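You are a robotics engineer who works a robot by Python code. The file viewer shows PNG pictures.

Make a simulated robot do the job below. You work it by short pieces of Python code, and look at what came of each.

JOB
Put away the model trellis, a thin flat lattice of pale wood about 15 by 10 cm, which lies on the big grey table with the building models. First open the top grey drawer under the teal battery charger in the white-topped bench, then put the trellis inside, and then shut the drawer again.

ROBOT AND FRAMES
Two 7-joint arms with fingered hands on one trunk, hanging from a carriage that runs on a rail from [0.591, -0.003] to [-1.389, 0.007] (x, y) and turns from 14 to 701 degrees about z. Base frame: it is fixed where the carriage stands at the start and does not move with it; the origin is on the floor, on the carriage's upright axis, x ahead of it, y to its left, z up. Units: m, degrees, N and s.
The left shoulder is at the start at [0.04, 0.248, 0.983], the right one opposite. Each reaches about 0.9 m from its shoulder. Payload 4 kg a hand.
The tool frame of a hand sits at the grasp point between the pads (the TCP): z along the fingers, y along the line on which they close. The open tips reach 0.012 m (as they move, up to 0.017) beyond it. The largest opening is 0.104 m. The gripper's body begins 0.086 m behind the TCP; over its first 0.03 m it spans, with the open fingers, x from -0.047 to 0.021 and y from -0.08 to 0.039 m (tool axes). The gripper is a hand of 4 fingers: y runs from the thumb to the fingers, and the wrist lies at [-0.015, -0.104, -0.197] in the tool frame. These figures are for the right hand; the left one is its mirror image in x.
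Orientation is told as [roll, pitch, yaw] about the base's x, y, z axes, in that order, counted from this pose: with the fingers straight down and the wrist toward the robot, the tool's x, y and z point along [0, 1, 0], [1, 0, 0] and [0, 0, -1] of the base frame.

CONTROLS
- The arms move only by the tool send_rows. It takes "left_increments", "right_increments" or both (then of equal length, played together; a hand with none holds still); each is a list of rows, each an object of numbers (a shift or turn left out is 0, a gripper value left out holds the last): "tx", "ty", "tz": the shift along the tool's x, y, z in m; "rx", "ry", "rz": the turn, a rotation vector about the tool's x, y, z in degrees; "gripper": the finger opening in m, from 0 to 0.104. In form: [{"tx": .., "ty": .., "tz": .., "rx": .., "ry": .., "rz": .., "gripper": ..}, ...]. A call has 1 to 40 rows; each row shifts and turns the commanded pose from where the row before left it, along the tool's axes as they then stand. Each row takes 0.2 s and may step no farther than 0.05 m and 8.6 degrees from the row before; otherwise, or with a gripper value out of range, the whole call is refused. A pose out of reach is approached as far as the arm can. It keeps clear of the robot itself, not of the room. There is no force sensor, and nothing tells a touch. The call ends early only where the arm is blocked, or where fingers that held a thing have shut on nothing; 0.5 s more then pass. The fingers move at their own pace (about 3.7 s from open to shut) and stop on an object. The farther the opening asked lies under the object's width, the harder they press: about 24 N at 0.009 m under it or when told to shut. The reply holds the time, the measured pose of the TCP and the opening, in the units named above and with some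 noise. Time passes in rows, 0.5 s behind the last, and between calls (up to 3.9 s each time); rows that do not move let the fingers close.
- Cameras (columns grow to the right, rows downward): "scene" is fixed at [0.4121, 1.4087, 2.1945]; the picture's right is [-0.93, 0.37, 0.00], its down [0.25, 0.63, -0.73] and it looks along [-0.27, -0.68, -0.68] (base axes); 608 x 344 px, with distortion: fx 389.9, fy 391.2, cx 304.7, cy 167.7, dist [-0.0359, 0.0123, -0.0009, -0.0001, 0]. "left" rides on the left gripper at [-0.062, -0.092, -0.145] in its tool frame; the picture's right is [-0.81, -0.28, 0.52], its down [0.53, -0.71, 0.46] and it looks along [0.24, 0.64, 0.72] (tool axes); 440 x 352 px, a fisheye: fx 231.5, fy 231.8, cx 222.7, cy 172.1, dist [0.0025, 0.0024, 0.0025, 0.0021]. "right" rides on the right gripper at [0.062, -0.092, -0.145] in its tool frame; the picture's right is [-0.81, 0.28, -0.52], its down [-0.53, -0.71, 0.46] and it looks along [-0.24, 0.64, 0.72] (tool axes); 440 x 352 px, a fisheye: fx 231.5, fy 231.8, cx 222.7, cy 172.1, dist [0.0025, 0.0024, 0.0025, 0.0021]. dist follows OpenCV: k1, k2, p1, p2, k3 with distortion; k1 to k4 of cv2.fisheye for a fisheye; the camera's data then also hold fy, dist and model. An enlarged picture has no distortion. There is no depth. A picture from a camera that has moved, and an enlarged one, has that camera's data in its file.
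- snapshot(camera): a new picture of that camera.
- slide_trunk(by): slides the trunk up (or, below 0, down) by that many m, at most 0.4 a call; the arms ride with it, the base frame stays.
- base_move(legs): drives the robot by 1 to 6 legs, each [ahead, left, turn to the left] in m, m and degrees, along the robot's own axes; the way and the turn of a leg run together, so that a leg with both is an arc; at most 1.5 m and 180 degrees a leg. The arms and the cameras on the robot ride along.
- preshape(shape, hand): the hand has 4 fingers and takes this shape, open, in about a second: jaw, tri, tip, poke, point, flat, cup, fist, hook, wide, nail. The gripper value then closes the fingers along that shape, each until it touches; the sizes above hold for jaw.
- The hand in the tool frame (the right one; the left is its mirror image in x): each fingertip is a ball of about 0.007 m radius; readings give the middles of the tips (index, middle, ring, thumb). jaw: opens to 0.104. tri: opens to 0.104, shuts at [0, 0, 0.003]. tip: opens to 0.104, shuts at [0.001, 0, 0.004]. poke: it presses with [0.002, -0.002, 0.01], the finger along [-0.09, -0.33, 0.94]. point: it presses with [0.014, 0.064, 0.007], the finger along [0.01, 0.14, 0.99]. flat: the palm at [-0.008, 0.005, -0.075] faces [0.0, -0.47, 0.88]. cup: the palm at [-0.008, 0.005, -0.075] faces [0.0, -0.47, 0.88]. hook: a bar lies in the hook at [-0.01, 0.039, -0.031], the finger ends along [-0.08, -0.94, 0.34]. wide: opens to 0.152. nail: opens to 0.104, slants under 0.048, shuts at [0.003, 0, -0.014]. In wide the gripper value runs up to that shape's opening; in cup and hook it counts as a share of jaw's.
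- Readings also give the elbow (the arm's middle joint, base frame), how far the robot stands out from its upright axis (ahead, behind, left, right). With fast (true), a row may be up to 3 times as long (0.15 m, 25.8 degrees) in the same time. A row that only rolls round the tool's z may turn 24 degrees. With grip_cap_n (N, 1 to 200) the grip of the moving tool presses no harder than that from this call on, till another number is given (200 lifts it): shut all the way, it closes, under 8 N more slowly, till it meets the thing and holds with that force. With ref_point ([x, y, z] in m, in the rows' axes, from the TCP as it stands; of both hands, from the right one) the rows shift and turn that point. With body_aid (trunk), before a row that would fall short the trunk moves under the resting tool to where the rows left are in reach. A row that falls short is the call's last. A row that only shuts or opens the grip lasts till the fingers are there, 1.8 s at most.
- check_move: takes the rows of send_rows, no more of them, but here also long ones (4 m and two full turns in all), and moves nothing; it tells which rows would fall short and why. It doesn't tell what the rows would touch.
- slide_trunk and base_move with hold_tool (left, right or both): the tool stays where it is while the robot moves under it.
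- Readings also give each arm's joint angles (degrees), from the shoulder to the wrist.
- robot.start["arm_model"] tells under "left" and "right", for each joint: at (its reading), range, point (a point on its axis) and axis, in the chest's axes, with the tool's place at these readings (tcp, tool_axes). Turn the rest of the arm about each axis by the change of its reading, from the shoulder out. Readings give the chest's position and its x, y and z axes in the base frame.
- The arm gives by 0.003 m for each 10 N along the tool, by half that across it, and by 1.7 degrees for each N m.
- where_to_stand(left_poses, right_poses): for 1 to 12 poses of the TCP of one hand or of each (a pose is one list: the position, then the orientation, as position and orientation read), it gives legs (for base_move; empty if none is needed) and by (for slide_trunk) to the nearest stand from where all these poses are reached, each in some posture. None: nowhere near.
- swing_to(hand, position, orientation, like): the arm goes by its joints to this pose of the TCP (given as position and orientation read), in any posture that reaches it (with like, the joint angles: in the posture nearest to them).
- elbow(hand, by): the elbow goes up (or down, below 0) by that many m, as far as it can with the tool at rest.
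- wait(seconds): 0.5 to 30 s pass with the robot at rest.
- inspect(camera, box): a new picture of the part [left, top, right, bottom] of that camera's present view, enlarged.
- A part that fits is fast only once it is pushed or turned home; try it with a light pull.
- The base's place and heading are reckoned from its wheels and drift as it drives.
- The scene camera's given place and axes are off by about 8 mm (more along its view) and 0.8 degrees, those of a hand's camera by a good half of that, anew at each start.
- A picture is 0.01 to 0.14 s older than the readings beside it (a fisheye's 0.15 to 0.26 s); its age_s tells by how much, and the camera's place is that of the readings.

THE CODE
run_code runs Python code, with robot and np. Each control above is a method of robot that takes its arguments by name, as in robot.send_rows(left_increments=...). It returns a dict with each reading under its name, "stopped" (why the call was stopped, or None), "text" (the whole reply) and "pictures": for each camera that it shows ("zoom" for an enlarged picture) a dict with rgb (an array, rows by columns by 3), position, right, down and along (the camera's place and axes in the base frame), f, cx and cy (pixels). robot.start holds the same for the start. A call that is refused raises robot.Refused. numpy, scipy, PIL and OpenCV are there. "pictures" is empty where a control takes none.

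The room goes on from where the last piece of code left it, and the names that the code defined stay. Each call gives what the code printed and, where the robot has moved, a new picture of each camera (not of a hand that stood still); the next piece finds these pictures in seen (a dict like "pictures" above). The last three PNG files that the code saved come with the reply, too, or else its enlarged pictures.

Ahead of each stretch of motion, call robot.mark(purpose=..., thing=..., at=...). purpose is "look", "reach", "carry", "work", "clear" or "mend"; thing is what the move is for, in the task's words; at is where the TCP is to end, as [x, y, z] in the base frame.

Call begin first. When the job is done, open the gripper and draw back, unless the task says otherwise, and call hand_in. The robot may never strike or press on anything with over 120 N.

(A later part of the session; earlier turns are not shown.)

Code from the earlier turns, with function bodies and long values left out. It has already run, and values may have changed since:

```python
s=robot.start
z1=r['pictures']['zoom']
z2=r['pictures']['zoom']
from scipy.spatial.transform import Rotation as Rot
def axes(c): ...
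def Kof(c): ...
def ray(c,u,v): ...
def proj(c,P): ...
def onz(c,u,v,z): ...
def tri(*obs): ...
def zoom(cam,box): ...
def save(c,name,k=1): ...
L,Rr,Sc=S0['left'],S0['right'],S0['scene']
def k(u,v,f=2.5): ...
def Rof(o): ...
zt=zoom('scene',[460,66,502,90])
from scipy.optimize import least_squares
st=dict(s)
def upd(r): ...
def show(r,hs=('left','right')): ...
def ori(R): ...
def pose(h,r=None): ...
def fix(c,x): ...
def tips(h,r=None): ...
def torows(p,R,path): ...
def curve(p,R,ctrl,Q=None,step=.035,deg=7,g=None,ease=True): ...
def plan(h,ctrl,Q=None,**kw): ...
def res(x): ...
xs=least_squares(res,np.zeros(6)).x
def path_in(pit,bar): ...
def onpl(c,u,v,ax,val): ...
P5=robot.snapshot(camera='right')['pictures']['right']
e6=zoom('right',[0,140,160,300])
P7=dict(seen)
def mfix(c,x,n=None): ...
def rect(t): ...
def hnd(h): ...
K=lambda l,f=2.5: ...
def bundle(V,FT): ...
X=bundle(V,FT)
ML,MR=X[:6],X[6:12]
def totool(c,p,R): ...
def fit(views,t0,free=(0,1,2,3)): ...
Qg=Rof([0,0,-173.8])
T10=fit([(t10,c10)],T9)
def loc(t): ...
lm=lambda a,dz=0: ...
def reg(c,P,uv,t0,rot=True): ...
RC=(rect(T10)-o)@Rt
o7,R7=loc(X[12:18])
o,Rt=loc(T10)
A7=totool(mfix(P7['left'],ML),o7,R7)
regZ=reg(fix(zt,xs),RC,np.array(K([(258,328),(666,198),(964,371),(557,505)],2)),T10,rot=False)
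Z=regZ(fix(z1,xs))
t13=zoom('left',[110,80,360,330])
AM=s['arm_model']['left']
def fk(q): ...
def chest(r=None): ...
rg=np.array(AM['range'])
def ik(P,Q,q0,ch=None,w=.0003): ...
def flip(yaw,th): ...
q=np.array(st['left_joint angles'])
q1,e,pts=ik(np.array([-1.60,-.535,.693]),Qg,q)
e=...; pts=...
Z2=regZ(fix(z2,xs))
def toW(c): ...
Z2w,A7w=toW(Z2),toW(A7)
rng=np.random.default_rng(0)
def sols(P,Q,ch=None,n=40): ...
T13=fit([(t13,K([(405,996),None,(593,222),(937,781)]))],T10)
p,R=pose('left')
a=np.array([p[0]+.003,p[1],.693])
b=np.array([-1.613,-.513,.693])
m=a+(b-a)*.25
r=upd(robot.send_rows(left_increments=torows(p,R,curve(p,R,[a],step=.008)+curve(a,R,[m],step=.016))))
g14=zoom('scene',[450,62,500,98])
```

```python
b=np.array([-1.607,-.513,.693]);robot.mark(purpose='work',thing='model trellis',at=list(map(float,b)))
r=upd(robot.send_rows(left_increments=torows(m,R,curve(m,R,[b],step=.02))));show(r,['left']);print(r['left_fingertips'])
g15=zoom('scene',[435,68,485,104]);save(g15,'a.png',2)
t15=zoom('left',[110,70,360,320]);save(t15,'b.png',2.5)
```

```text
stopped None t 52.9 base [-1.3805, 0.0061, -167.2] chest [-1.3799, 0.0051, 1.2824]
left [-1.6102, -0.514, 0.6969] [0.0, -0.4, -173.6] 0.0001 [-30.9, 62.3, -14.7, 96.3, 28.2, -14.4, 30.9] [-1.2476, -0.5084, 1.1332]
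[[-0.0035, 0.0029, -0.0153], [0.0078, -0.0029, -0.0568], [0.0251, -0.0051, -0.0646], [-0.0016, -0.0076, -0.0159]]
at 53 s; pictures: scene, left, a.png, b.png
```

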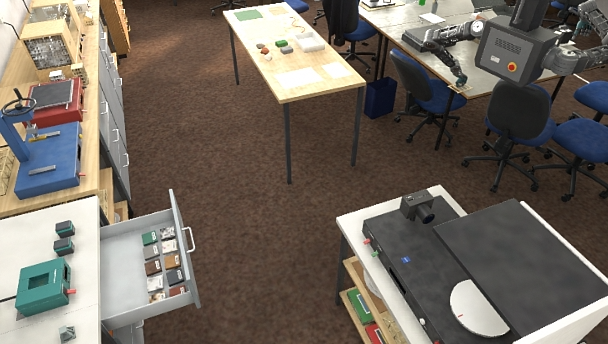

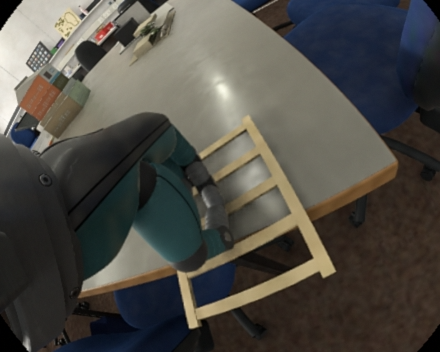

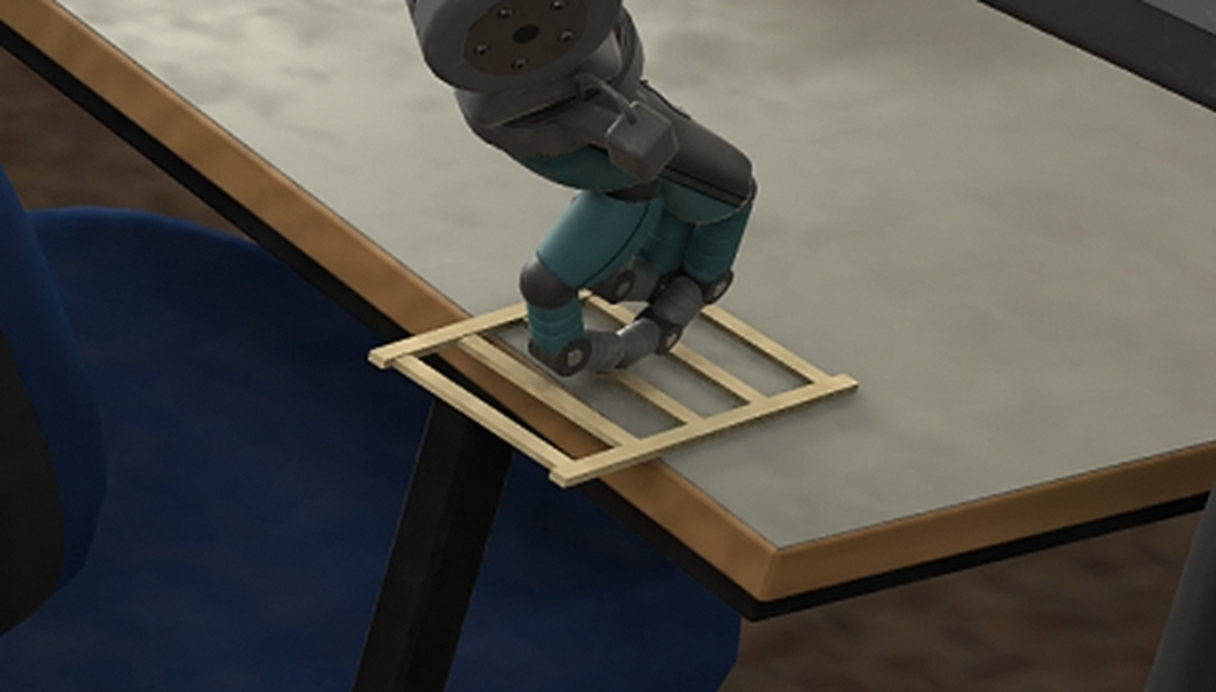

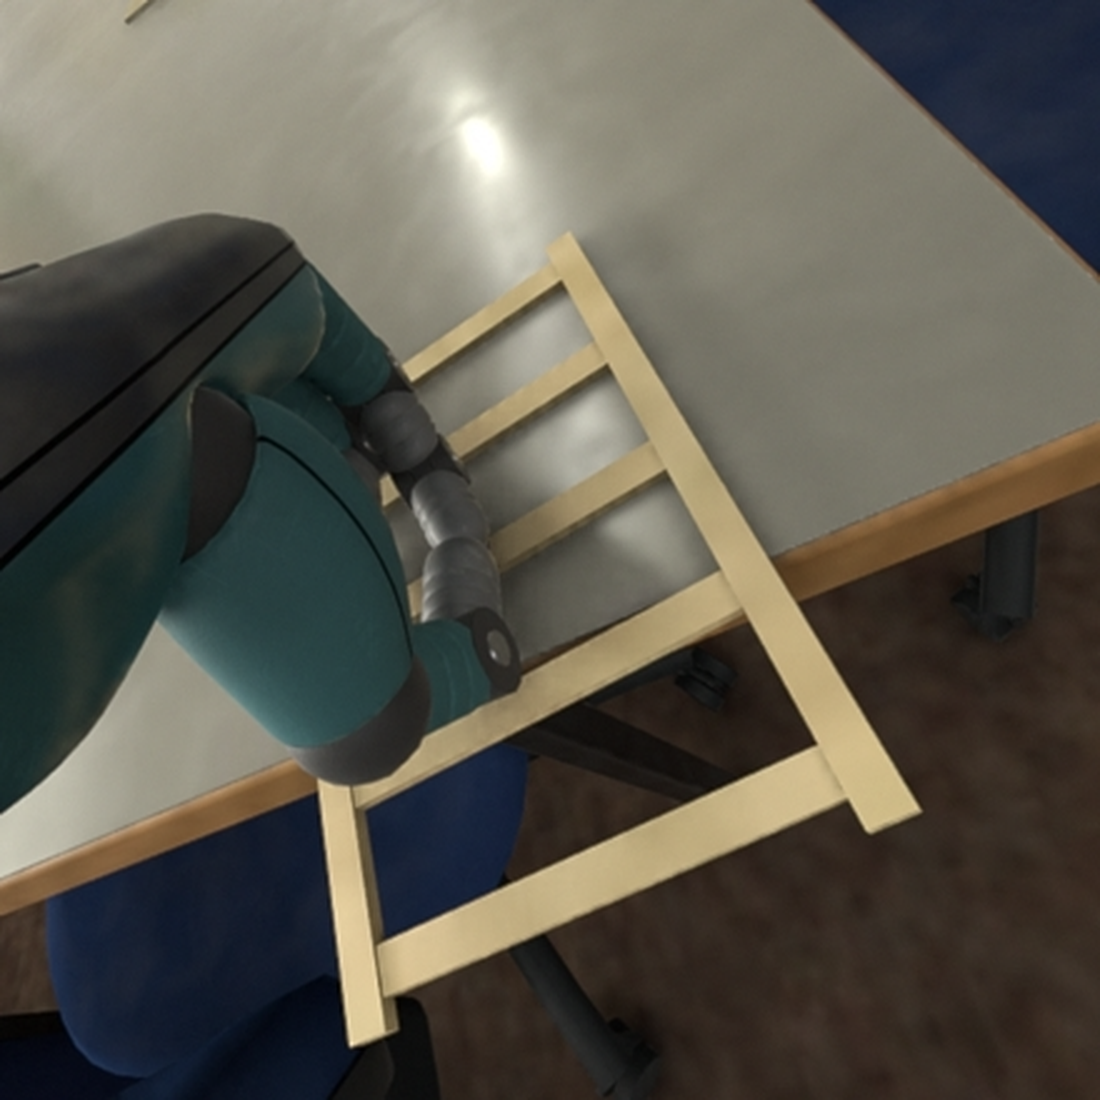

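```python
T15=fit([(t15,K([(350,1046),None,(569,230),(921,810)]))],np.r_[-1.61,-.51,T13[2:]])
print('edge',[onz(mfix(t15,ML),*k(*a),T15[2]-.004) for a in[(1098,420),(772,557),(0,880)]])
o,Rt=loc(T15);yawT=np.degrees(T15[3]);Qf=flip(yawT,0)
G=o+Rt@np.array([-.0766+.012,0,-.002])-Qf@np.array([.002,0,.003]);pre=G-.04*Qf[:,2];print(G,pre)
up=b+[0,0,.04]
def rollpath(up,R,pre,Qf):
    pos=curve(up,R,[up+[.02,0,.05],pre+[.005,0,.09],pre],Qf,deg=8.3);n=len(pos)
    w=Rot.from_matrix(R.T@Qf).as_rotvec()
    if w[2]<0:w=w*(1-2*np.pi/np.linalg.norm(w))
    return [(q[0],R@Rot.from_rotvec(w*(.5*t+.5*(3*t*t-2*t**3))).as_matrix(),.04) for q,t in zip(pos,np.arange(1,n+1)/n)]
path=rollpath(up,R,pre,Qf);print(len(path))
q=np.array(st['left_joint angles'])
for i,(P,Q,g) in enumerate(path):
    q,e,pts=ik(P,Q,q);op=max(.04,.104-i*.005)/2+.02
    H=np.array([[x,y,z] for x in(-.02,.04) for y in(-op,op) for z in(.015,-.03)])@Q.T+P
    over=H[H[:,0]<-1.52]
    if i%2==0:print(q.round(),round(e,3),P,over[:,2].min().round(3) if len(over) else None)
print(robot.check_move(left_increments=torows(b,R,[(up,R,None)]+path))['text'])
```

```text
[-1.6095 -0.5111  0.7032 -3.0461  0.1532  0.1081] -174.5312492137196 [-0.2  0.3  0.6  0.2 -0.1 -0.3]
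edge [array([-1.5841, -0.3974,  0.6992]), array([-1.5841, -0.4539,  0.6992]), array([-1.5844, -0.6811,  0.6992])]
[-1.542  -0.5066  0.7012] [-1.5022 -0.5028  0.7012]
28
[-42.  66.  -4. 105.  26. -19.  33.] 0.0 [-1.6057 -0.513   0.736 ] 0.72
[-45.  66.  -2. 108.  20. -21.  30.] 0.0 [-1.6016 -0.5128  0.7433] 0.724
[-48.  66.   1. 111.  12. -23.  26.] 0.0 [-1.5951 -0.5125  0.7513] 0.728
[-52.  66.   3. 115.   3. -25.  21.] 0.0 [-1.5859 -0.5118  0.759 ] 0.731
[-57.  65.   4. 117.  -7. -26.  15.] 0.0 [-1.5743 -0.5108  0.7653] 0.732
[-61.  63.   4. 119. -19. -27.   9.] 0.0 [-1.5608 -0.5095  0.7692] 0.732
[-63.  57.   5. 119. -29. -25.  -3.] 0.0 [-1.5462 -0.508   0.7697] 0.729
[-63.  43.   8. 117. -28. -17. -32.] 0.001 [-1.5319 -0.5065  0.766 ] 0.723
[-63.  36.   9. 114. -38.  -9. -44.] 0.0 [-1.5196 -0.5051  0.758 ] 0.713
[-61.  29.  11. 108. -49.   0. -54.] 0.0 [-1.5109 -0.5041  0.747 ] 0.734
[-58.  21.  15. 103. -56.  10. -68.] 0.0 [-1.5056 -0.5034  0.7348] 0.714
[-54.  16.  19.  98. -60.  19. -82.] 0.0 [-1.503  -0.503   0.7232] 0.696
[-51.  14.  21.  93. -62.  25. -94.] 0.0 [-1.5021 -0.5029  0.7129] 0.679
[ -49.   13.   23.   89.  -63.   29. -104.] 0.0 [-1.502  -0.5028  0.7045] 0.666
every row is in reach
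left fingertips at the last pose, as now bent (base frame): [[-1.488, -0.506, 0.697], [-1.447, -0.49, 0.703], [-1.442, -0.472, 0.705], [-1.487, -0.504, 0.708]]
at 53 s; pictures: scene
```

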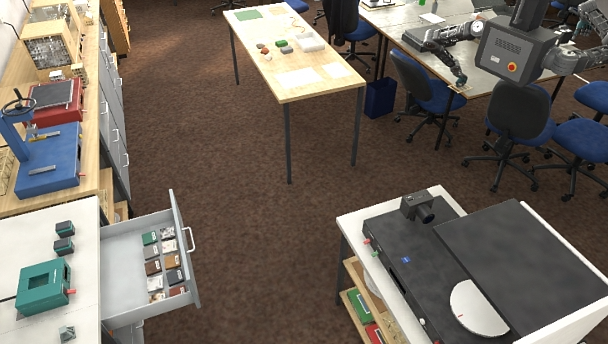

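```python
up=b+[-.002,0,.045];pre=G-.048*Qf[:,2]
def rollpath(up,R,pre,Qf):
    pos=curve(up,R,[up+[.02,0,.05],pre+[.035,0,.10],pre],Qf,deg=8.3);n=len(pos)
    w=Rot.from_matrix(R.T@Qf).as_rotvec()
    if w[2]<0:w=w*(1-2*np.pi/np.linalg.norm(w))
    return [(q[0],R@Rot.from_rotvec(w*(.5*t+.5*(3*t*t-2*t**3))).as_matrix(),.036) for q,t in zip(pos,np.arange(1,n+1)/n)]
robot.mark(purpose='reach',thing='model trellis',at=list(map(float,G)))
r=upd(robot.send_rows(left_increments=torows(b,R,[(b+[-.002,0,z],R,None) for z in(.005,.014,.03,.045)])));show(r,['left'])
r=upd(robot.preshape(shape='jaw',hand='left'))
p,R=pose('left');rows=torows(p,R,rollpath(p,R,pre,Qf));c=robot.check_move(left_increments=rows)['text'];print(c)
if c.startswith('every'):
    r=upd(robot.send_rows(left_increments=rows,grip_cap_n=12));show(r,['left']);print(r['left_fingertips'],tips('left'))
g16=zoom('scene',[420,62,485,108]);save(g16,'a.png',2)
t16=zoom('left',[160,90,340,270]);save(t16,'b.png',2.5);print(proj(mfix(t16,ML),rect(T15))*2.5+.75)
```

```text
stopped None t 54.2 base [-1.3805, 0.0061, -167.2] chest [-1.3789, 0.0075, 1.2827]
left [-1.6099, -0.5119, 0.7378] [0.1, 0.2, -173.8] 0.0001 [-40.4, 67.3, -5.3, 104.1, 28.5, -17.5, 34.9] [-1.2369, -0.5197, 1.1635]
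every row is in reach
left fingertips at the last pose, as now bent (base frame): [[-1.498, -0.51, 0.646], [-1.499, -0.493, 0.643], [-1.499, -0.477, 0.649], [-1.496, -0.505, 0.759]]
stopped None t 61.2 base [-1.3805, 0.0061, -167.2] chest [-1.3808, 0.0076, 1.2821]
left [-1.4945, -0.5056, 0.699] [50.4, 89.8, 55.7] 0.0361 [-47.1, 11.4, 25.9, 86.9, -64.8, 33.1, -107.2] [-1.1406, -0.2703, 1.0457]
[[-0.0059, 0.0254, 0.0033], [0.0113, 0.0251, 0.0041], [0.0275, 0.0242, 0.0008], [0.0002, -0.0268, 0.0029]] [[-1.4972 -0.5117  0.6736]
 [-1.4996 -0.4947  0.6739]
 [-1.4978 -0.4782  0.6749]
 [-1.4975 -0.5057  0.7258]]
[[ 751.9232  666.3192]
 [ 932.848   884.954 ]
 [ 567.9767 1064.8996]
 [ 229.0579  961.0118]]
at 61 s; pictures: scene, left, a.png, b.png
```

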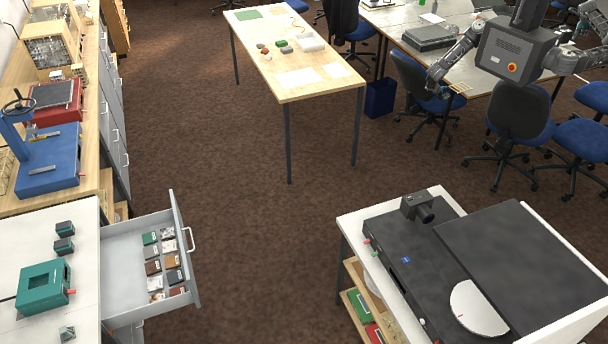

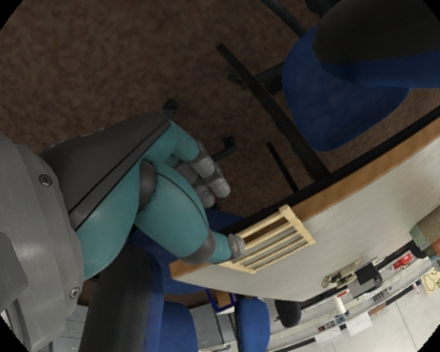

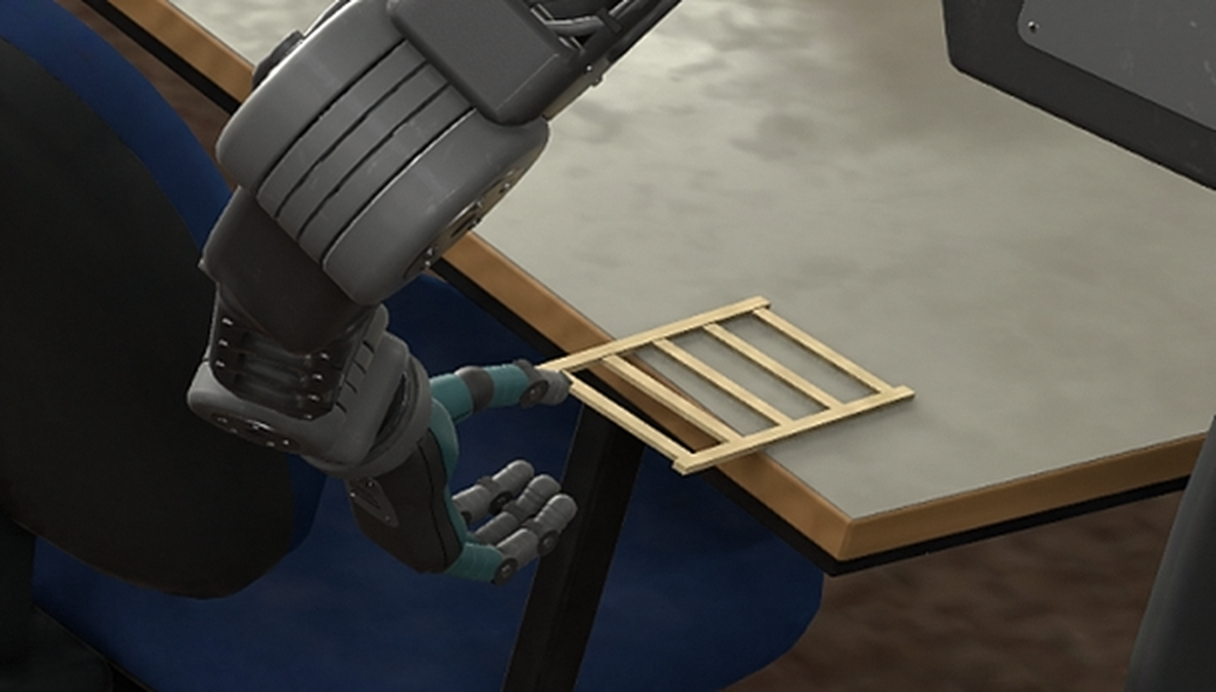

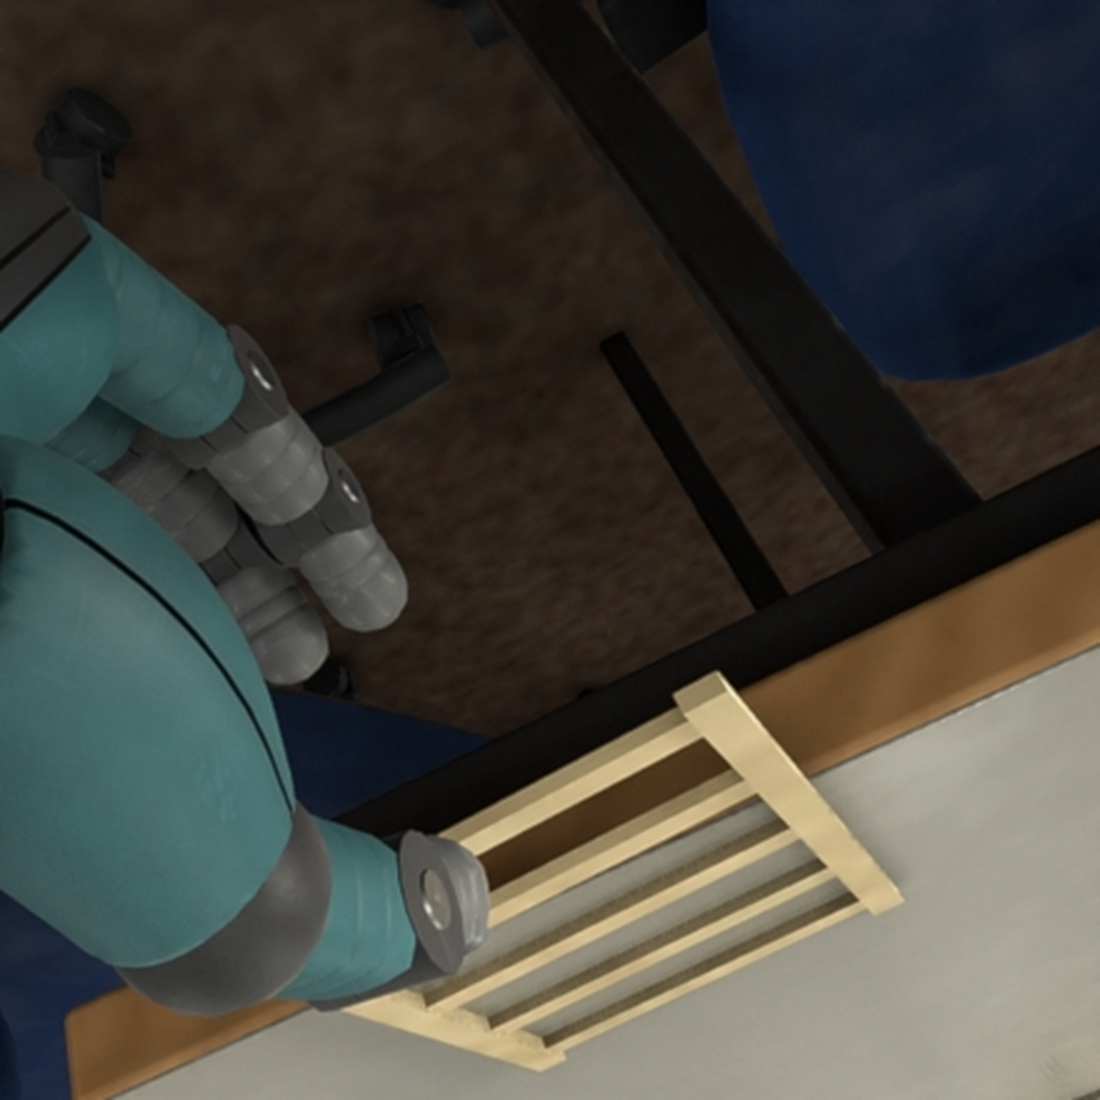

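```python
c16=K([(727,688),(903,901),(542,1071),None])
T16=fit([(t16,c16)],T15)
p,R=pose('left')
for T in(T15,T16):
    o,Rt=loc(T);print((o+Rt@[-.0766,0,-.002]-p)@R,(o-p)@R)
P=np.array([[-.0766,.054,0],[.0766,.054,0],[.0766,-.054,0],[-.0766,.0457,0],[.0766,.0457,0],[.0766,-.0457,0]]);uv=np.array(K([(727,688),(903,901),(542,1071),(682,712),(876,915),(566,1057)]))
M=mfix(t16,ML)
so=least_squares(lambda x:(proj(M,o+x[3:]+P@(Rt@Rot.from_rotvec(x[:3]).as_matrix()).T)-uv).ravel(),np.zeros(6),x_scale=.001);print(np.degrees(so.x[:3]),so.x[3:],so.fun.round(1))
print('edge',[onz(M,*k(*a),T16[2]-.004) for a in[(1098,645),(812,777),(110,1098)]])
print(proj(M,tips('left'))*2.5+.75)
```

```text
[-1.6148 -0.5043  0.7015 -3.0673  0.1532  0.1081] -175.74280320246444 [ 0.1 -0.2 -0.7 -0.6  0.6  1. ]
[ 0.0054 -0.0023  0.0384] [ 0.0052 -0.0045  0.115 ]
[ 0.011  -0.0005  0.0431] [ 0.0124 -0.0027  0.1197]
[0.9276 0.0799 0.1751] [ 0.0033 -0.0002  0.0008] [-0.   0.   0.6 -0.  -0.3 -0.4  0.  -0.  -0.7 -0.   0.4  0.4]
edge [array([-1.5998, -0.6195,  0.6975]), array([-1.5965, -0.5583,  0.6975]), array([-1.5858, -0.3894,  0.6975])]
[[374.2266 575.4475]
 [294.6139 631.5723]
 [209.0316 676.8028]
 [441.2826 880.8736]]
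at 61 s; pictures: none, as the robot has not moved
```

```python
p,R=pose('left');g=p+R@np.array([.007,-.001,.0505]);robot.mark(purpose='reach',thing='model trellis',at=list(map(float,g)))
r=upd(robot.send_rows(left_increments=plan('left',[g],step=.014,g=.02)));show(r,['left']);print(r['left_fingertips'])
g17=zoom('scene',[436,74,478,102]);save(g17,'a.png',2)
t17=zoom('left',[140,110,320,290]);save(t17,'b.png',2.5);print(proj(mfix(t17,ML),rect(T16))*2.5+.75)
```

```text
stopped None t 62.7 base [-1.3805, 0.0061, -167.2] chest [-1.3808, 0.0077, 1.2821]
left [-1.5443, -0.5002, 0.7029] [63.6, 89.8, 68.8] 0.0216 [-44.3, 14.9, 20.4, 89.1, -68.9, 26.2, -99.7] [-1.1485, -0.2925, 1.0392]
[[-0.0057, 0.0166, 0.0038], [0.0114, 0.0178, 0.0043], [0.0273, 0.0176, -0.0004], [-0.0005, -0.0185, 0.0033]]
[[ 791.5755  384.3793]
 [1012.4484  690.6899]
 [ 615.4601  890.4338]
 [ 194.7099  738.743 ]]
at 63 s; pictures: scene, left, a.png, b.png
```

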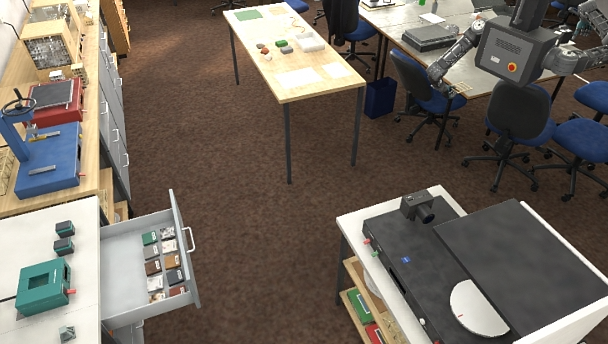

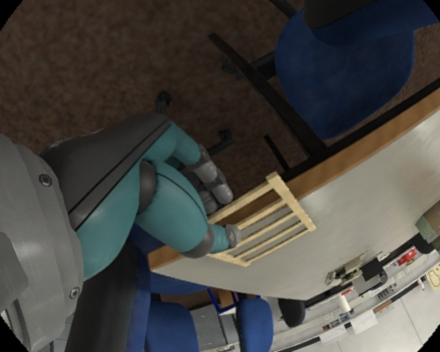

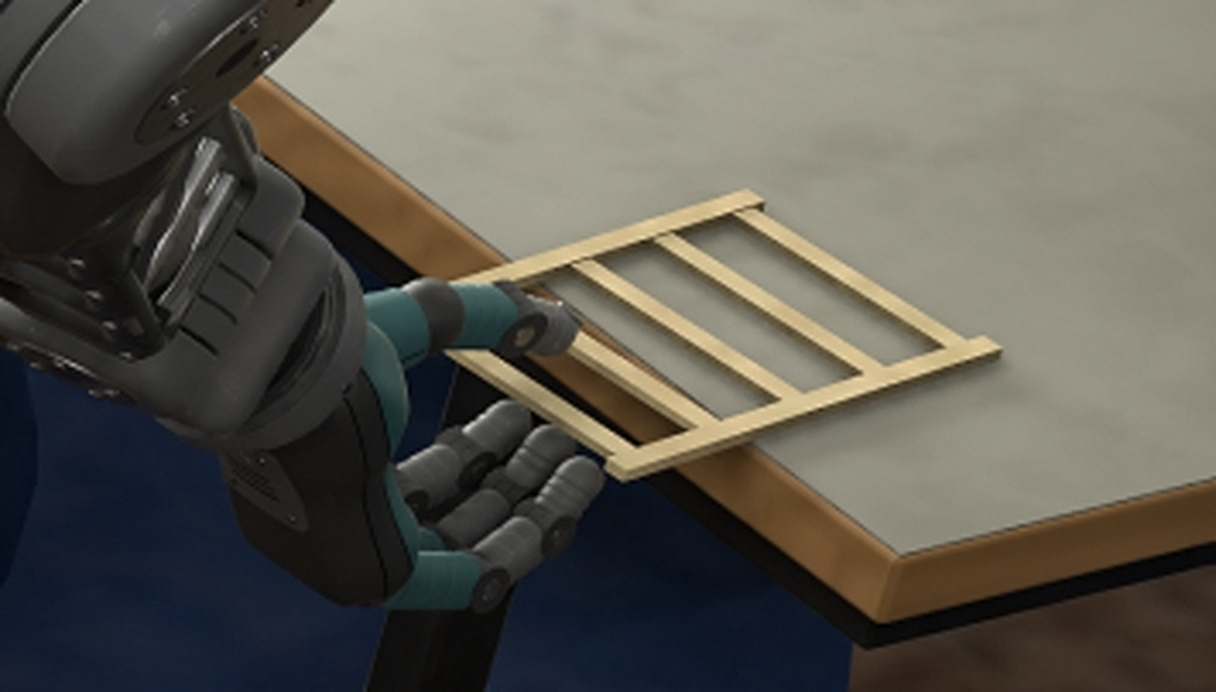

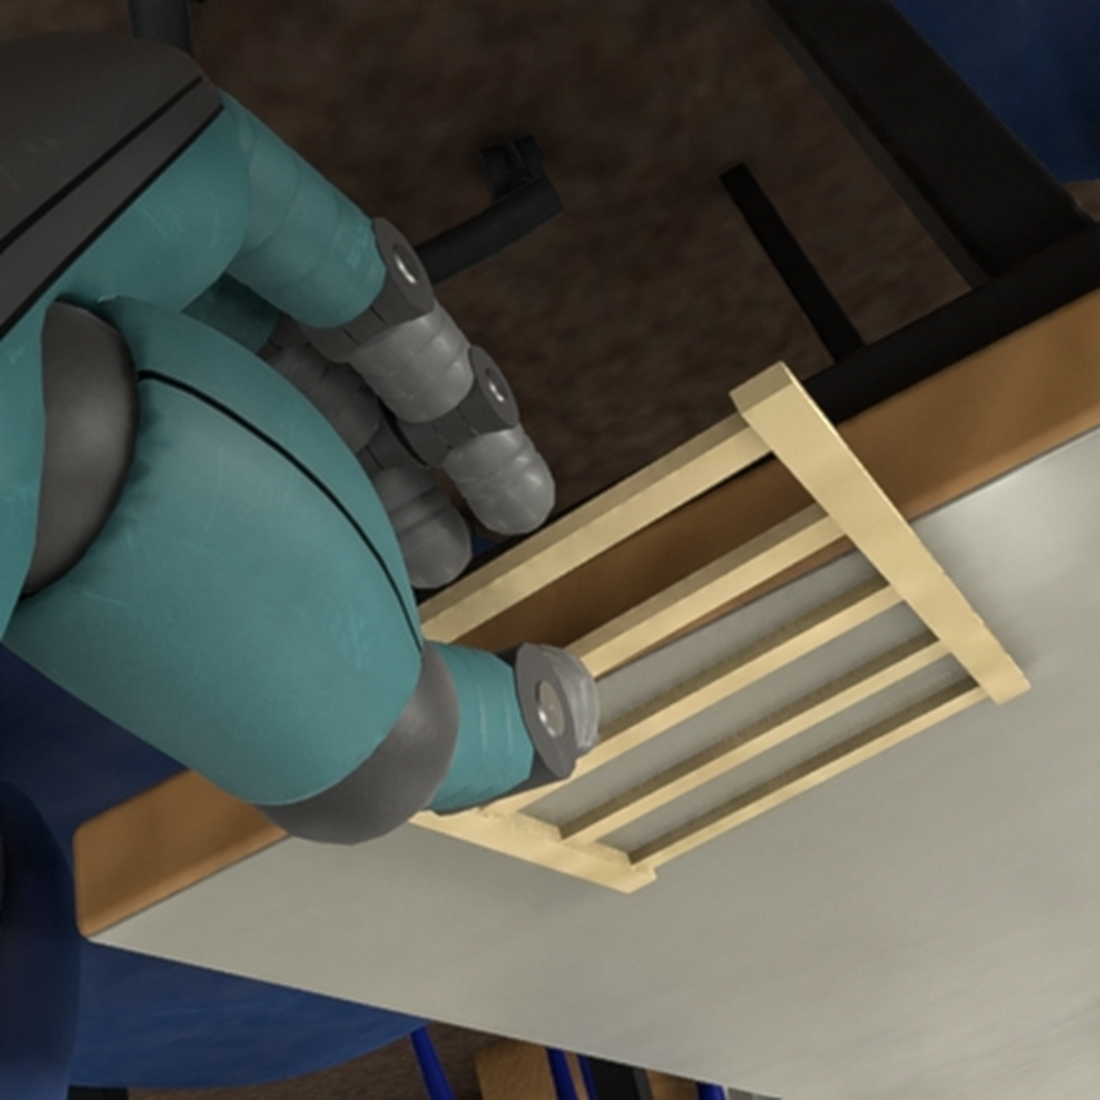

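```python
T17=fit([(t17,K([(794,383),(1030,686),(630,891),None]))],T16)
p,R=pose('left');o,Rt=loc(T17);print((o+Rt@[-.0766,0,-.002]-p)@R)
def fit6(c,uv,o,Rt):
    P=np.array([[-.0766,.054,0],[.0766,.054,0],[.0766,-.054,0],[-.0766,.0457,0],[.0766,.0457,0],[.0766,-.0457,0]]);M=mfix(c,ML)
    so=least_squares(lambda x:(proj(M,o+x[3:]+P@(Rt@Rot.from_rotvec(x[:3]).as_matrix()).T)-np.array(uv)).ravel(),np.zeros(6),x_scale=.001);print(np.degrees(so.x[:3]),so.fun.round(1))
    return o+so.x[3:],Rt@Rot.from_rotvec(so.x[:3]).as_matrix()
o6,R6=fit6(t17,K([(794,383),(1030,686),(630,891),(741,414),(999,703),(657,876)]),o,Rt);print((o6+R6@[-.0766,0,-.002]-p)@R)
```

```text
[-1.6131 -0.5063  0.7033 -3.0456  0.1532  0.1081] -174.50095235756984 [-0.  -0.1 -0.   0.2  0.1 -0.1]
[ 0.0005  0.0017 -0.0075]
[0.0854 0.1948 0.0652] [ 0.1 -0.3  0.5 -0.  -0.2 -0.1 -0.   0.3 -0.6  0.1  0.3  0.1]
[ 0.0003  0.0007 -0.0091]
at 63 s; pictures: none, as the robot has not moved
```

```python
r=upd(robot.send_rows(left_increments=[{'tz':.001,'ty':.0005,'gripper':0.0},{'gripper':0.0},{},{},{},{}],grip_cap_n=12));show(r,['left']);print(r['left_fingertips'])
g18=zoom('scene',[436,74,478,102]);save(g18,'c.png',2)
if r['left_grip_width']>.0005:
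    robot.mark(purpose='carry',thing='model trellis',at=[.78,.2,.67])
    r=upd(robot.send_rows(left_increments=[{'ty':-.004},{'ty':-.008},{'ty':-.008}]));show(r,['left']);print(r['left_fingertips'])
g19=zoom('scene',[436,74,478,102]);save(g19,'a.png',2)
t19=zoom('left',[140,110,320,290]);save(t19,'b.png',2.5)
```

```text
stopped None t 64.3 base [-1.3805, 0.0061, -167.2] chest [-1.3808, 0.0076, 1.2821]
left [-1.5451, -0.5015, 0.7016] [56.0, 89.8, 61.2] 0.0028 [-44.0, 15.0, 20.3, 88.8, -69.0, 26.2, -99.7] [-1.1508, -0.2941, 1.0393]
[[-0.0044, 0.0074, 0.0044], [0.0098, 0.0063, 0.004], [0.0281, 0.0035, -0.0006], [-0.0008, -0.0087, 0.0023]]
stopped None t 65.3 base [-1.3805, 0.0061, -167.2] chest [-1.3807, 0.0076, 1.2821]
left [-1.5466, -0.5015, 0.7192] [36.1, 89.8, 41.4] 0.0011 [-47.1, 17.0, 19.7, 93.4, -70.1, 23.8, -95.3] [-1.1406, -0.302, 1.0526]
[[-0.0044, 0.0074, 0.0044], [0.0101, 0.0049, 0.0031], [0.0265, 0.0033, 0.0], [-0.0012, -0.008, 0.0034]]
at 65 s; pictures: scene, left, c.png, a.png, b.png
```

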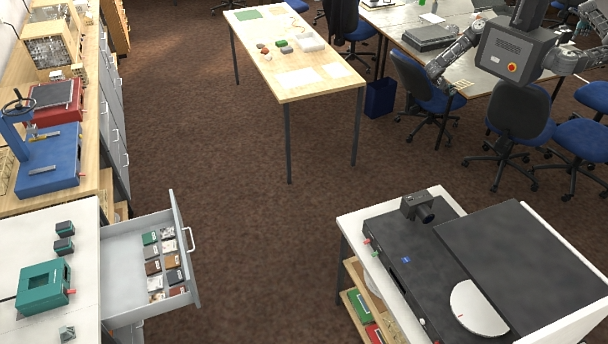

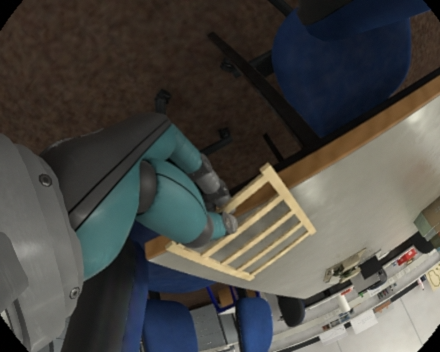

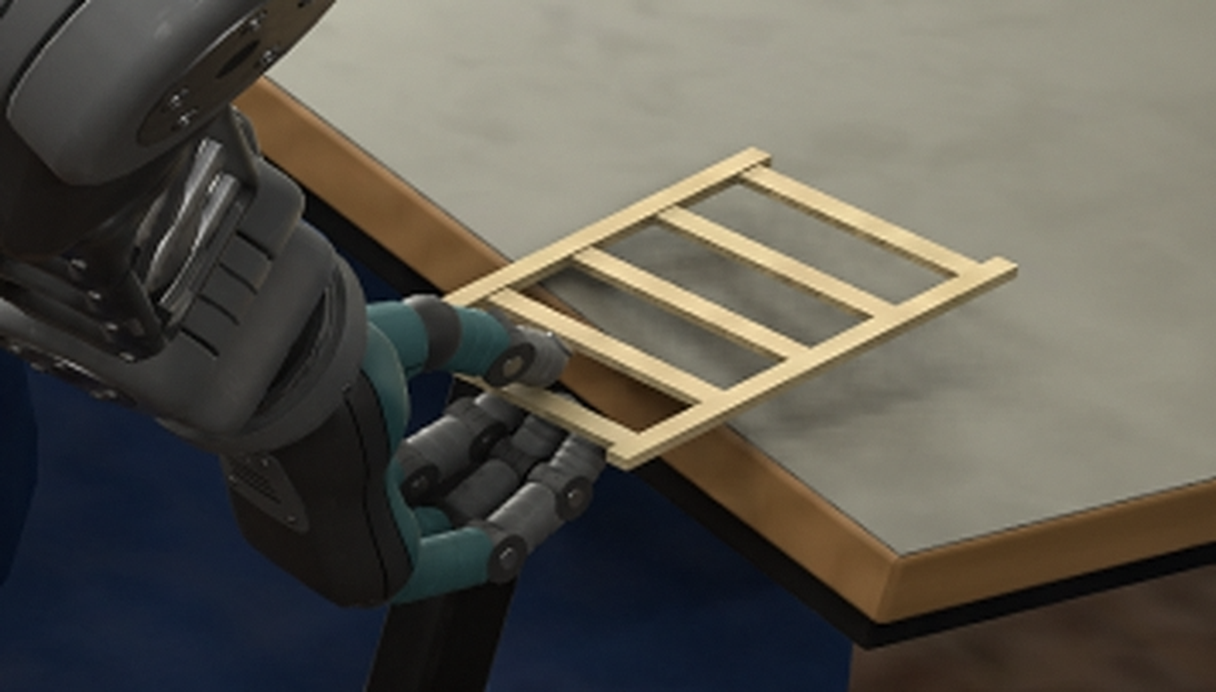

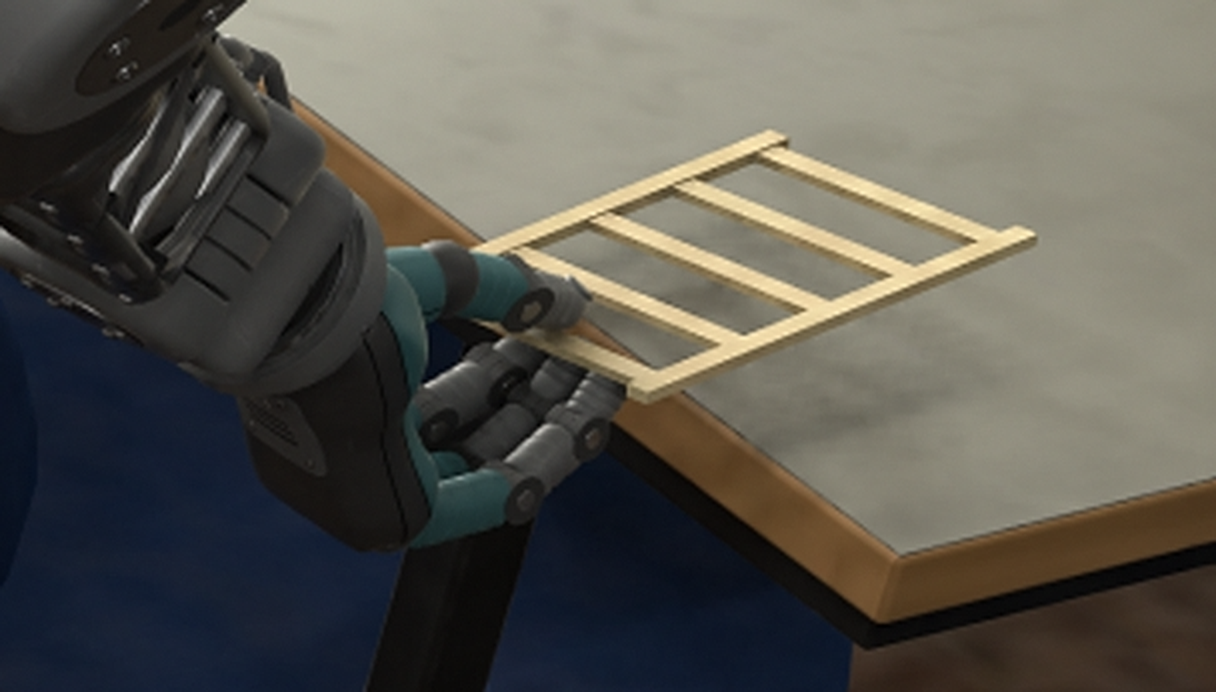

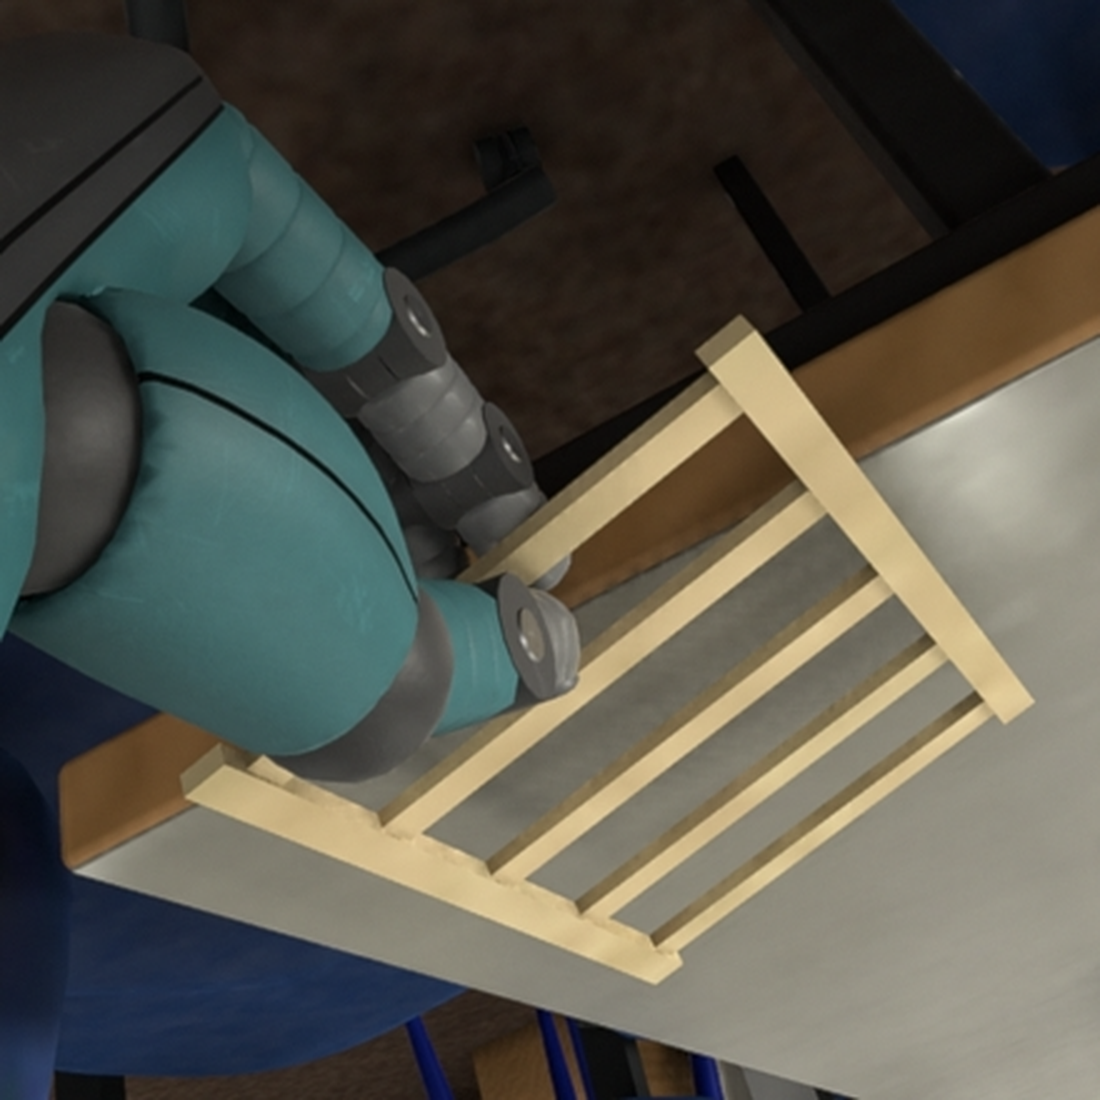

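```python
p,R=pose('left')
o6,R6=fit6(t19,K([(754,331),(1035,701),(657,983),(709,367),(1004,724),(683,963)]),o+[0,0,.03],Rt)
oh,Rh=(o6-p)@R,R.T@R6;CH=oh+RC@Rh.T;print('in hand',CH,oh+Rh@[-.0766,0,-.002])
E6,P5f=mfix(e6,MR),mfix(P5,MR)
for n,a,b_ in[('green bl',(906,489),(323,504)),('green br',(990,521),(398,545)),('walnut bl',(681,374),(138,375)),('marble bl',(558,308),(71,315)),('terr bl',(720,539),(168,529)),('floor corner',(687,47),(177,145)),('front top',(993,855),(509,869))]:
    print(n,tri((E6,*k(*a)),(P5f,*k(*b_))))
print('bench',[onz(E6,*k(*a),.86) for a in[(680,0),(1098,248)]],[onz(P5f,*k(*a),.86) for a in[(200,8),(680,315)]])
print('wheel',[onpl(fix(Sc,xs),*k(48,265),1,y) for y in(-.25,-.33,-.4)])
lift=np.array([-1.65,-.47,.86]);Ql=flip(190,10)
path=curve(p,R,[p+[0,0,.08],lift],Ql,step=.025);q=np.array(st['left_joint angles'])
for P,Q,g in path:
    q,e,pts=ik(P,Q,q);print(q.round(),round(e,3))
print(robot.check_move(left_increments=torows(p,R,path))['text'])
ch=(np.array([.33,0,1.403]),np.eye(3));P,Q,_=fk(q);P=P+ch[0];print(P)
a=np.array([.69,.2,.83]);Qd=flip(0,30)
for P,Q,g in curve(P,Q,[a+[0,0,.13],a],Qd)+curve(a,Qd,[a+[0,0,-.06],[.79,.2,.66]]):
    q,e,pts=ik(P,Q,q,ch);print(q.round(),round(e,3),pts[3].round(2),pts[5].round(2))
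```

```text
[-9.8752 -4.74   -0.4342] [ 0.4 -0.5 -0.2  0.2 -0.3  0.1 -0.4  0.5  0.   0.   0.5 -0.2]
in hand [[-0.0525  0.008  -0.0114]
 [-0.053  -0.0051  0.1412]
 [ 0.0535 -0.0234  0.14  ]
 [ 0.054  -0.0103 -0.0127]] [ 0.0011  0.0008 -0.0119]
green bl (array([0.7198, 0.0327, 0.6215]), [0.0007, 0.0007])
green br (array([ 0.7307, -0.0392,  0.604 ]), [0.0002, 0.0002])
walnut bl (array([0.7179, 0.2173, 0.6338]), [0.0023, 0.0023])
marble bl (array([0.7221, 0.3075, 0.6349]), [0.0008, 0.0008])
terr bl (array([0.6342, 0.1227, 0.6204]), [0.0015, 0.0015])
floor corner (array([0.9753, 0.4175, 0.6144]), [0.0022, 0.0022])
front top (array([ 0.5267, -0.1116,  0.8237]), [0.0026, 0.0026])
bench [array([0.8572, 0.308 , 0.86  ]), array([0.8602, 0.0108, 0.86  ])] [array([0.8585, 0.3117, 0.86  ]), array([ 0.8561, -0.1011,  0.86  ])]
wheel [array([ 0.9874, -0.25  ,  1.3374]), array([ 1.0154, -0.33  ,  1.2961]), array([ 1.0399, -0.4   ,  1.26  ])]
[-49.  19.  19.  96. -71.  22. -91.] 0.0
[-53.  23.  17. 101. -74.  17. -84.] 0.0
[-57.  32.  14. 106. -75.   8. -75.] 0.0
[ -56.   24.   19.  111. -104.   17.  -51.] 0.001
[ -54.   19.   22.  115. -117.   25.  -41.] 0.0
[ -52.   16.   24.  119. -126.   31.  -34.] 0.0
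[ -49.   13.   24.  122. -133.   37.  -28.] 0.0
[ -46.   12.   24.  125. -138.   42.  -24.] 0.0
[ -44.   11.   24.  126. -142.   46.  -21.] 0.0
[ -42.   10.   23.  127. -144.   48.  -19.] 0.0
every row is in reach
left fingertips at the last pose, as now bent (base frame): [[-1.651, -0.475, 0.855], [-1.653, -0.46, 0.857], [-1.653, -0.443, 0.859], [-1.653, -0.472, 0.87]]
[0.6992 0.4053 0.9809]
[ -41.    9.   21.  129. -148.   50.  -18.] 0.0 [0.18 0.31 1.14] [0.52 0.38 1.12]
[ -41.    6.   18.  130. -154.   52.  -16.] 0.0 [0.18 0.29 1.14] [0.53 0.36 1.12]
[ -40.    3.   15.  131. -160.   55.  -14.] 0.0 [0.18 0.27 1.14] [0.53 0.33 1.12]
[ -36.  -14.   18.  131. -161.   60.  -30.] 0.083 [0.21 0.18 1.13] [0.53 0.31 1.12]
[ -37.  -18.   17.  130. -161.   60.  -34.] 0.203 [0.21 0.15 1.14] [0.53 0.3  1.1 ]
[ -38.  -20.   15.  128. -161.   58.  -35.] 0.313 [0.21 0.14 1.14] [0.53 0.28 1.09]
[ -38.  -20.   13.  125. -161.   55.  -35.] 0.406 [0.21 0.14 1.14] [0.53 0.27 1.07]
[ -37.  -20.   12.  120. -161.   53.  -36.] 0.471 [0.21 0.14 1.14] [0.53 0.25 1.05]
[ -36.  -20.   11.  116. -161.   51.  -36.] 0.51 [0.21 0.14 1.14] [0.53 0.25 1.02]
[ -34.  -20.   12.  112. -161.   50.  -36.] 0.531 [0.22 0.14 1.13] [0.54 0.24 1.01]
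[ -33.  -20.   13.  109. -161.   49.  -37.] 0.54 [0.23 0.14 1.13] [0.54 0.24 0.99]
[ -31.  -20.   13.  105. -161.   47.  -38.] 0.523 [0.24 0.14 1.13] [0.54 0.24 0.97]
[ -28.  -20.   15.   99. -161.   44.  -39.] 0.505 [0.25 0.14 1.12] [0.55 0.24 0.95]
[ -24.  -20.   17.   92. -161.   40.  -41.] 0.487 [0.27 0.15 1.11] [0.56 0.23 0.93]
[ -19.  -20.   19.   84. -161.   36.  -43.] 0.469 [0.3  0.15 1.1 ] [0.58 0.23 0.9 ]
[ -13.  -20.   23.   75. -161.   32.  -46.] 0.45 [0.33 0.15 1.1 ] [0.59 0.23 0.87]
[  -6.  -20.   27.   65. -161.   28.  -50.] 0.429 [0.36 0.15 1.09] [0.61 0.22 0.85]
[   1.  -20.   33.   55. -161.   23.  -56.] 0.404 [0.4  0.15 1.09] [0.63 0.21 0.83]
[   7.  -20.   41.   45. -161.   18.  -63.] 0.378 [0.43 0.16 1.1 ] [0.64 0.21 0.82]
at 65 s; pictures: scene
```

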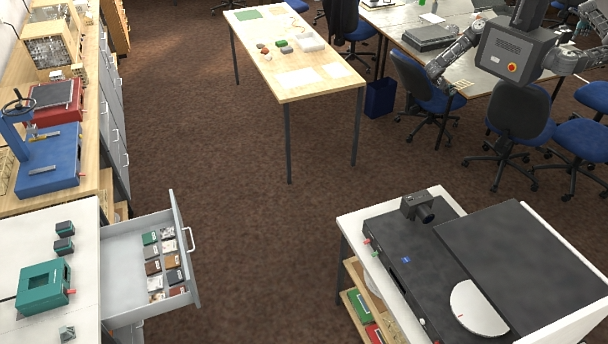

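```python
cam=dict(L);p0,Rs=pose('left',s);cam=totool(mfix(cam,ML),p0,Rs);Rw=Rof([-.2,-64.9,.1]);cam['position']=np.array([.4685,.1461,1.0306])+Rw@cam['position'];cam['right'],cam['down'],cam['along']=(Rw@axes(cam)).T
print('wheel',tri((cam,398,64),(fix(Sc,xs),*k(48,265))))
robot.mark(purpose='carry',thing='model trellis',at=[.79,.2,.66])
r=upd(robot.slide_trunk(by=.12));show(r,['left']);print(r['left_fingertips'])
t20=zoom('left',[140,110,320,290]);save(t20,'b.png',2.5)
Rlev=Rot.from_euler('z',9.8,degrees=True).as_matrix()
print((CH@(flip(0,4.9)@Rlev).T))
c,Cx=chest();Pc=c+Cx@np.array([.40,.38,-.42]);Qc=Cx@flip(0,15)@Rlev
q0=np.array(st['left_joint angles'])
for like in([-30,40,-20,115,-40,-45,-100],[-20,45,-35,115,-40,-45,-100]):
    q1,e,pts=ik(Pc,Qc,np.array(like,float));print(q1.round(),e,pts[3])
    for t in np.linspace(0,1,7):
        P,Q,_=fk(q0+(q1-q0)*t);print('  ',c+Cx@P,Q[:,1].round(2))
    q=q1;P,Q,_=fk(q);P=P+ch[0];Qd=flip(0,30)@Rlev
    for P,Q,g in (curve(P,Q,[a+[0,0,.13],a],Qd)+curve(a,Qd,[a+[0,0,-.06],[.79,.2,.66]]))[::2]:
        q,e,pts=ik(P,Q,q,ch);print(q.round(),round(e,3),pts[3].round(2),pts[5].round(2))
```

```text
wheel (array([ 1.0714, -0.5059,  1.212 ]), [0.0074, 0.0074])
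stopped None t 67.4 base [-1.3805, 0.0061, -167.2] chest [-1.3807, 0.007, 1.4021]
left [-1.5468, -0.5027, 0.8406] [58.1, 89.8, 63.4] 0.0011 [-46.8, 16.2, 20.3, 93.2, -71.1, 24.6, -95.0] [-1.144, -0.2931, 1.1706]
[[-0.0044, 0.0074, 0.0044], [0.0101, 0.0049, 0.0031], [0.0265, 0.0033, 0.0], [-0.0012, -0.008, 0.0034]]
[[-0.0113  0.0531  0.002 ]
 [ 0.1419  0.0513  0.002 ]
 [ 0.1407 -0.0567  0.0019]
 [-0.0125 -0.0549  0.002 ]]
[ -32.   75.  -17.  129.    0.  -49. -113.] 0.0003240113079268799 [-1.27   -0.5409  1.3062]
   [-1.5468 -0.5014  0.8398] [-0. -0. -1.]
   [-1.625  -0.5206  0.9031] [ 0.14  0.03 -0.99]
   [-1.6819 -0.5198  0.9539] [ 0.21  0.04 -0.98]
   [-1.7176 -0.5061  0.986 ] [ 0.2   0.03 -0.98]
   [-1.7316 -0.4859  0.9981] [ 0.11  0.04 -0.99]
   [-1.7216 -0.4659  0.9941] [-0.05  0.08 -1.  ]
   [-1.6856 -0.4528  0.9821] [-0.25  0.17 -0.95]
[ -29.   71.  -20.  130.    1.  -53. -116.] 0.0 [0.34 0.55 1.29] [0.56 0.33 1.13]
[ -22.   62.  -27.  131.    0.  -62. -123.] 0.0 [0.33 0.53 1.24] [0.56 0.28 1.13]
[ -16.   50.  -36.  129.   -4.  -70. -128.] 0.0 [0.33 0.49 1.18] [0.56 0.22 1.11]
[ -13.   41.  -42.  121.   -7.  -72. -130.] 0.0 [0.33 0.44 1.14] [0.56 0.18 1.07]
[ -11.   36.  -44.  112.   -7.  -69. -130.] 0.0 [0.34 0.42 1.13] [0.57 0.17 1.03]
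[ -10.   33.  -45.  105.   -8.  -65. -130.] 0.0 [0.34 0.41 1.12] [0.57 0.17 1.  ]
[  -6.   29.  -46.   93.   -8.  -58. -130.] 0.0 [0.36 0.39 1.11] [0.59 0.17 0.95]
[   1.   22.  -47.   76.   -8.  -50. -131.] 0.0 [0.4  0.35 1.09] [0.62 0.17 0.9 ]
[   8.   15.  -48.   58.   -8.  -41. -132.] 0.0 [0.44 0.31 1.09] [0.66 0.17 0.86]
[ -20.   80.  -31.  129.   -1.  -49. -105.] 0.0002905881787219638 [-1.2937 -0.5533  1.3273]
   [-1.5468 -0.5014  0.8398] [-0. -0. -1.]
   [-1.6443 -0.5064  0.9053] [ 0.15  0.   -0.99]
   [-1.7106 -0.492   0.9581] [ 0.22 -0.02 -0.97]
   [-1.7473 -0.4696  0.9901] [ 0.21 -0.04 -0.98]
   [-1.7554 -0.4498  1.    ] [ 0.12 -0.02 -0.99]
   [-1.7348 -0.4419  0.9934] [-0.05  0.05 -1.  ]
   [-1.6856 -0.4528  0.9821] [-0.25  0.17 -0.95]
[ -19.   77.  -32.  130.   -0.  -52. -108.] 0.0 [0.37 0.56 1.31] [0.56 0.33 1.13]
[ -14.   67.  -37.  131.    0.  -62. -116.] 0.0 [0.36 0.54 1.26] [0.56 0.28 1.13]
[  -9.   55.  -44.  129.   -2.  -70. -121.] 0.0 [0.36 0.5  1.2 ] [0.56 0.22 1.11]
[  -7.   45.  -49.  121.   -5.  -72. -124.] 0.0 [0.36 0.46 1.16] [0.56 0.18 1.07]
[  -5.   40.  -51.  112.   -5.  -69. -124.] 0.0 [0.36 0.44 1.14] [0.57 0.17 1.03]
[  -4.   37.  -52.  105.   -6.  -66. -124.] 0.0 [0.37 0.42 1.13] [0.57 0.17 1.  ]
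[  -1.   32.  -53.   93.   -6.  -59. -125.] 0.0 [0.38 0.4  1.11] [0.59 0.17 0.95]
[   4.   25.  -54.   76.   -6.  -50. -126.] 0.0 [0.41 0.36 1.1 ] [0.62 0.17 0.9 ]
[  11.   17.  -54.   58.   -6.  -41. -127.] 0.0 [0.45 0.32 1.09] [0.66 0.17 0.86]
at 67 s; pictures: scene, right, left, b.png
```

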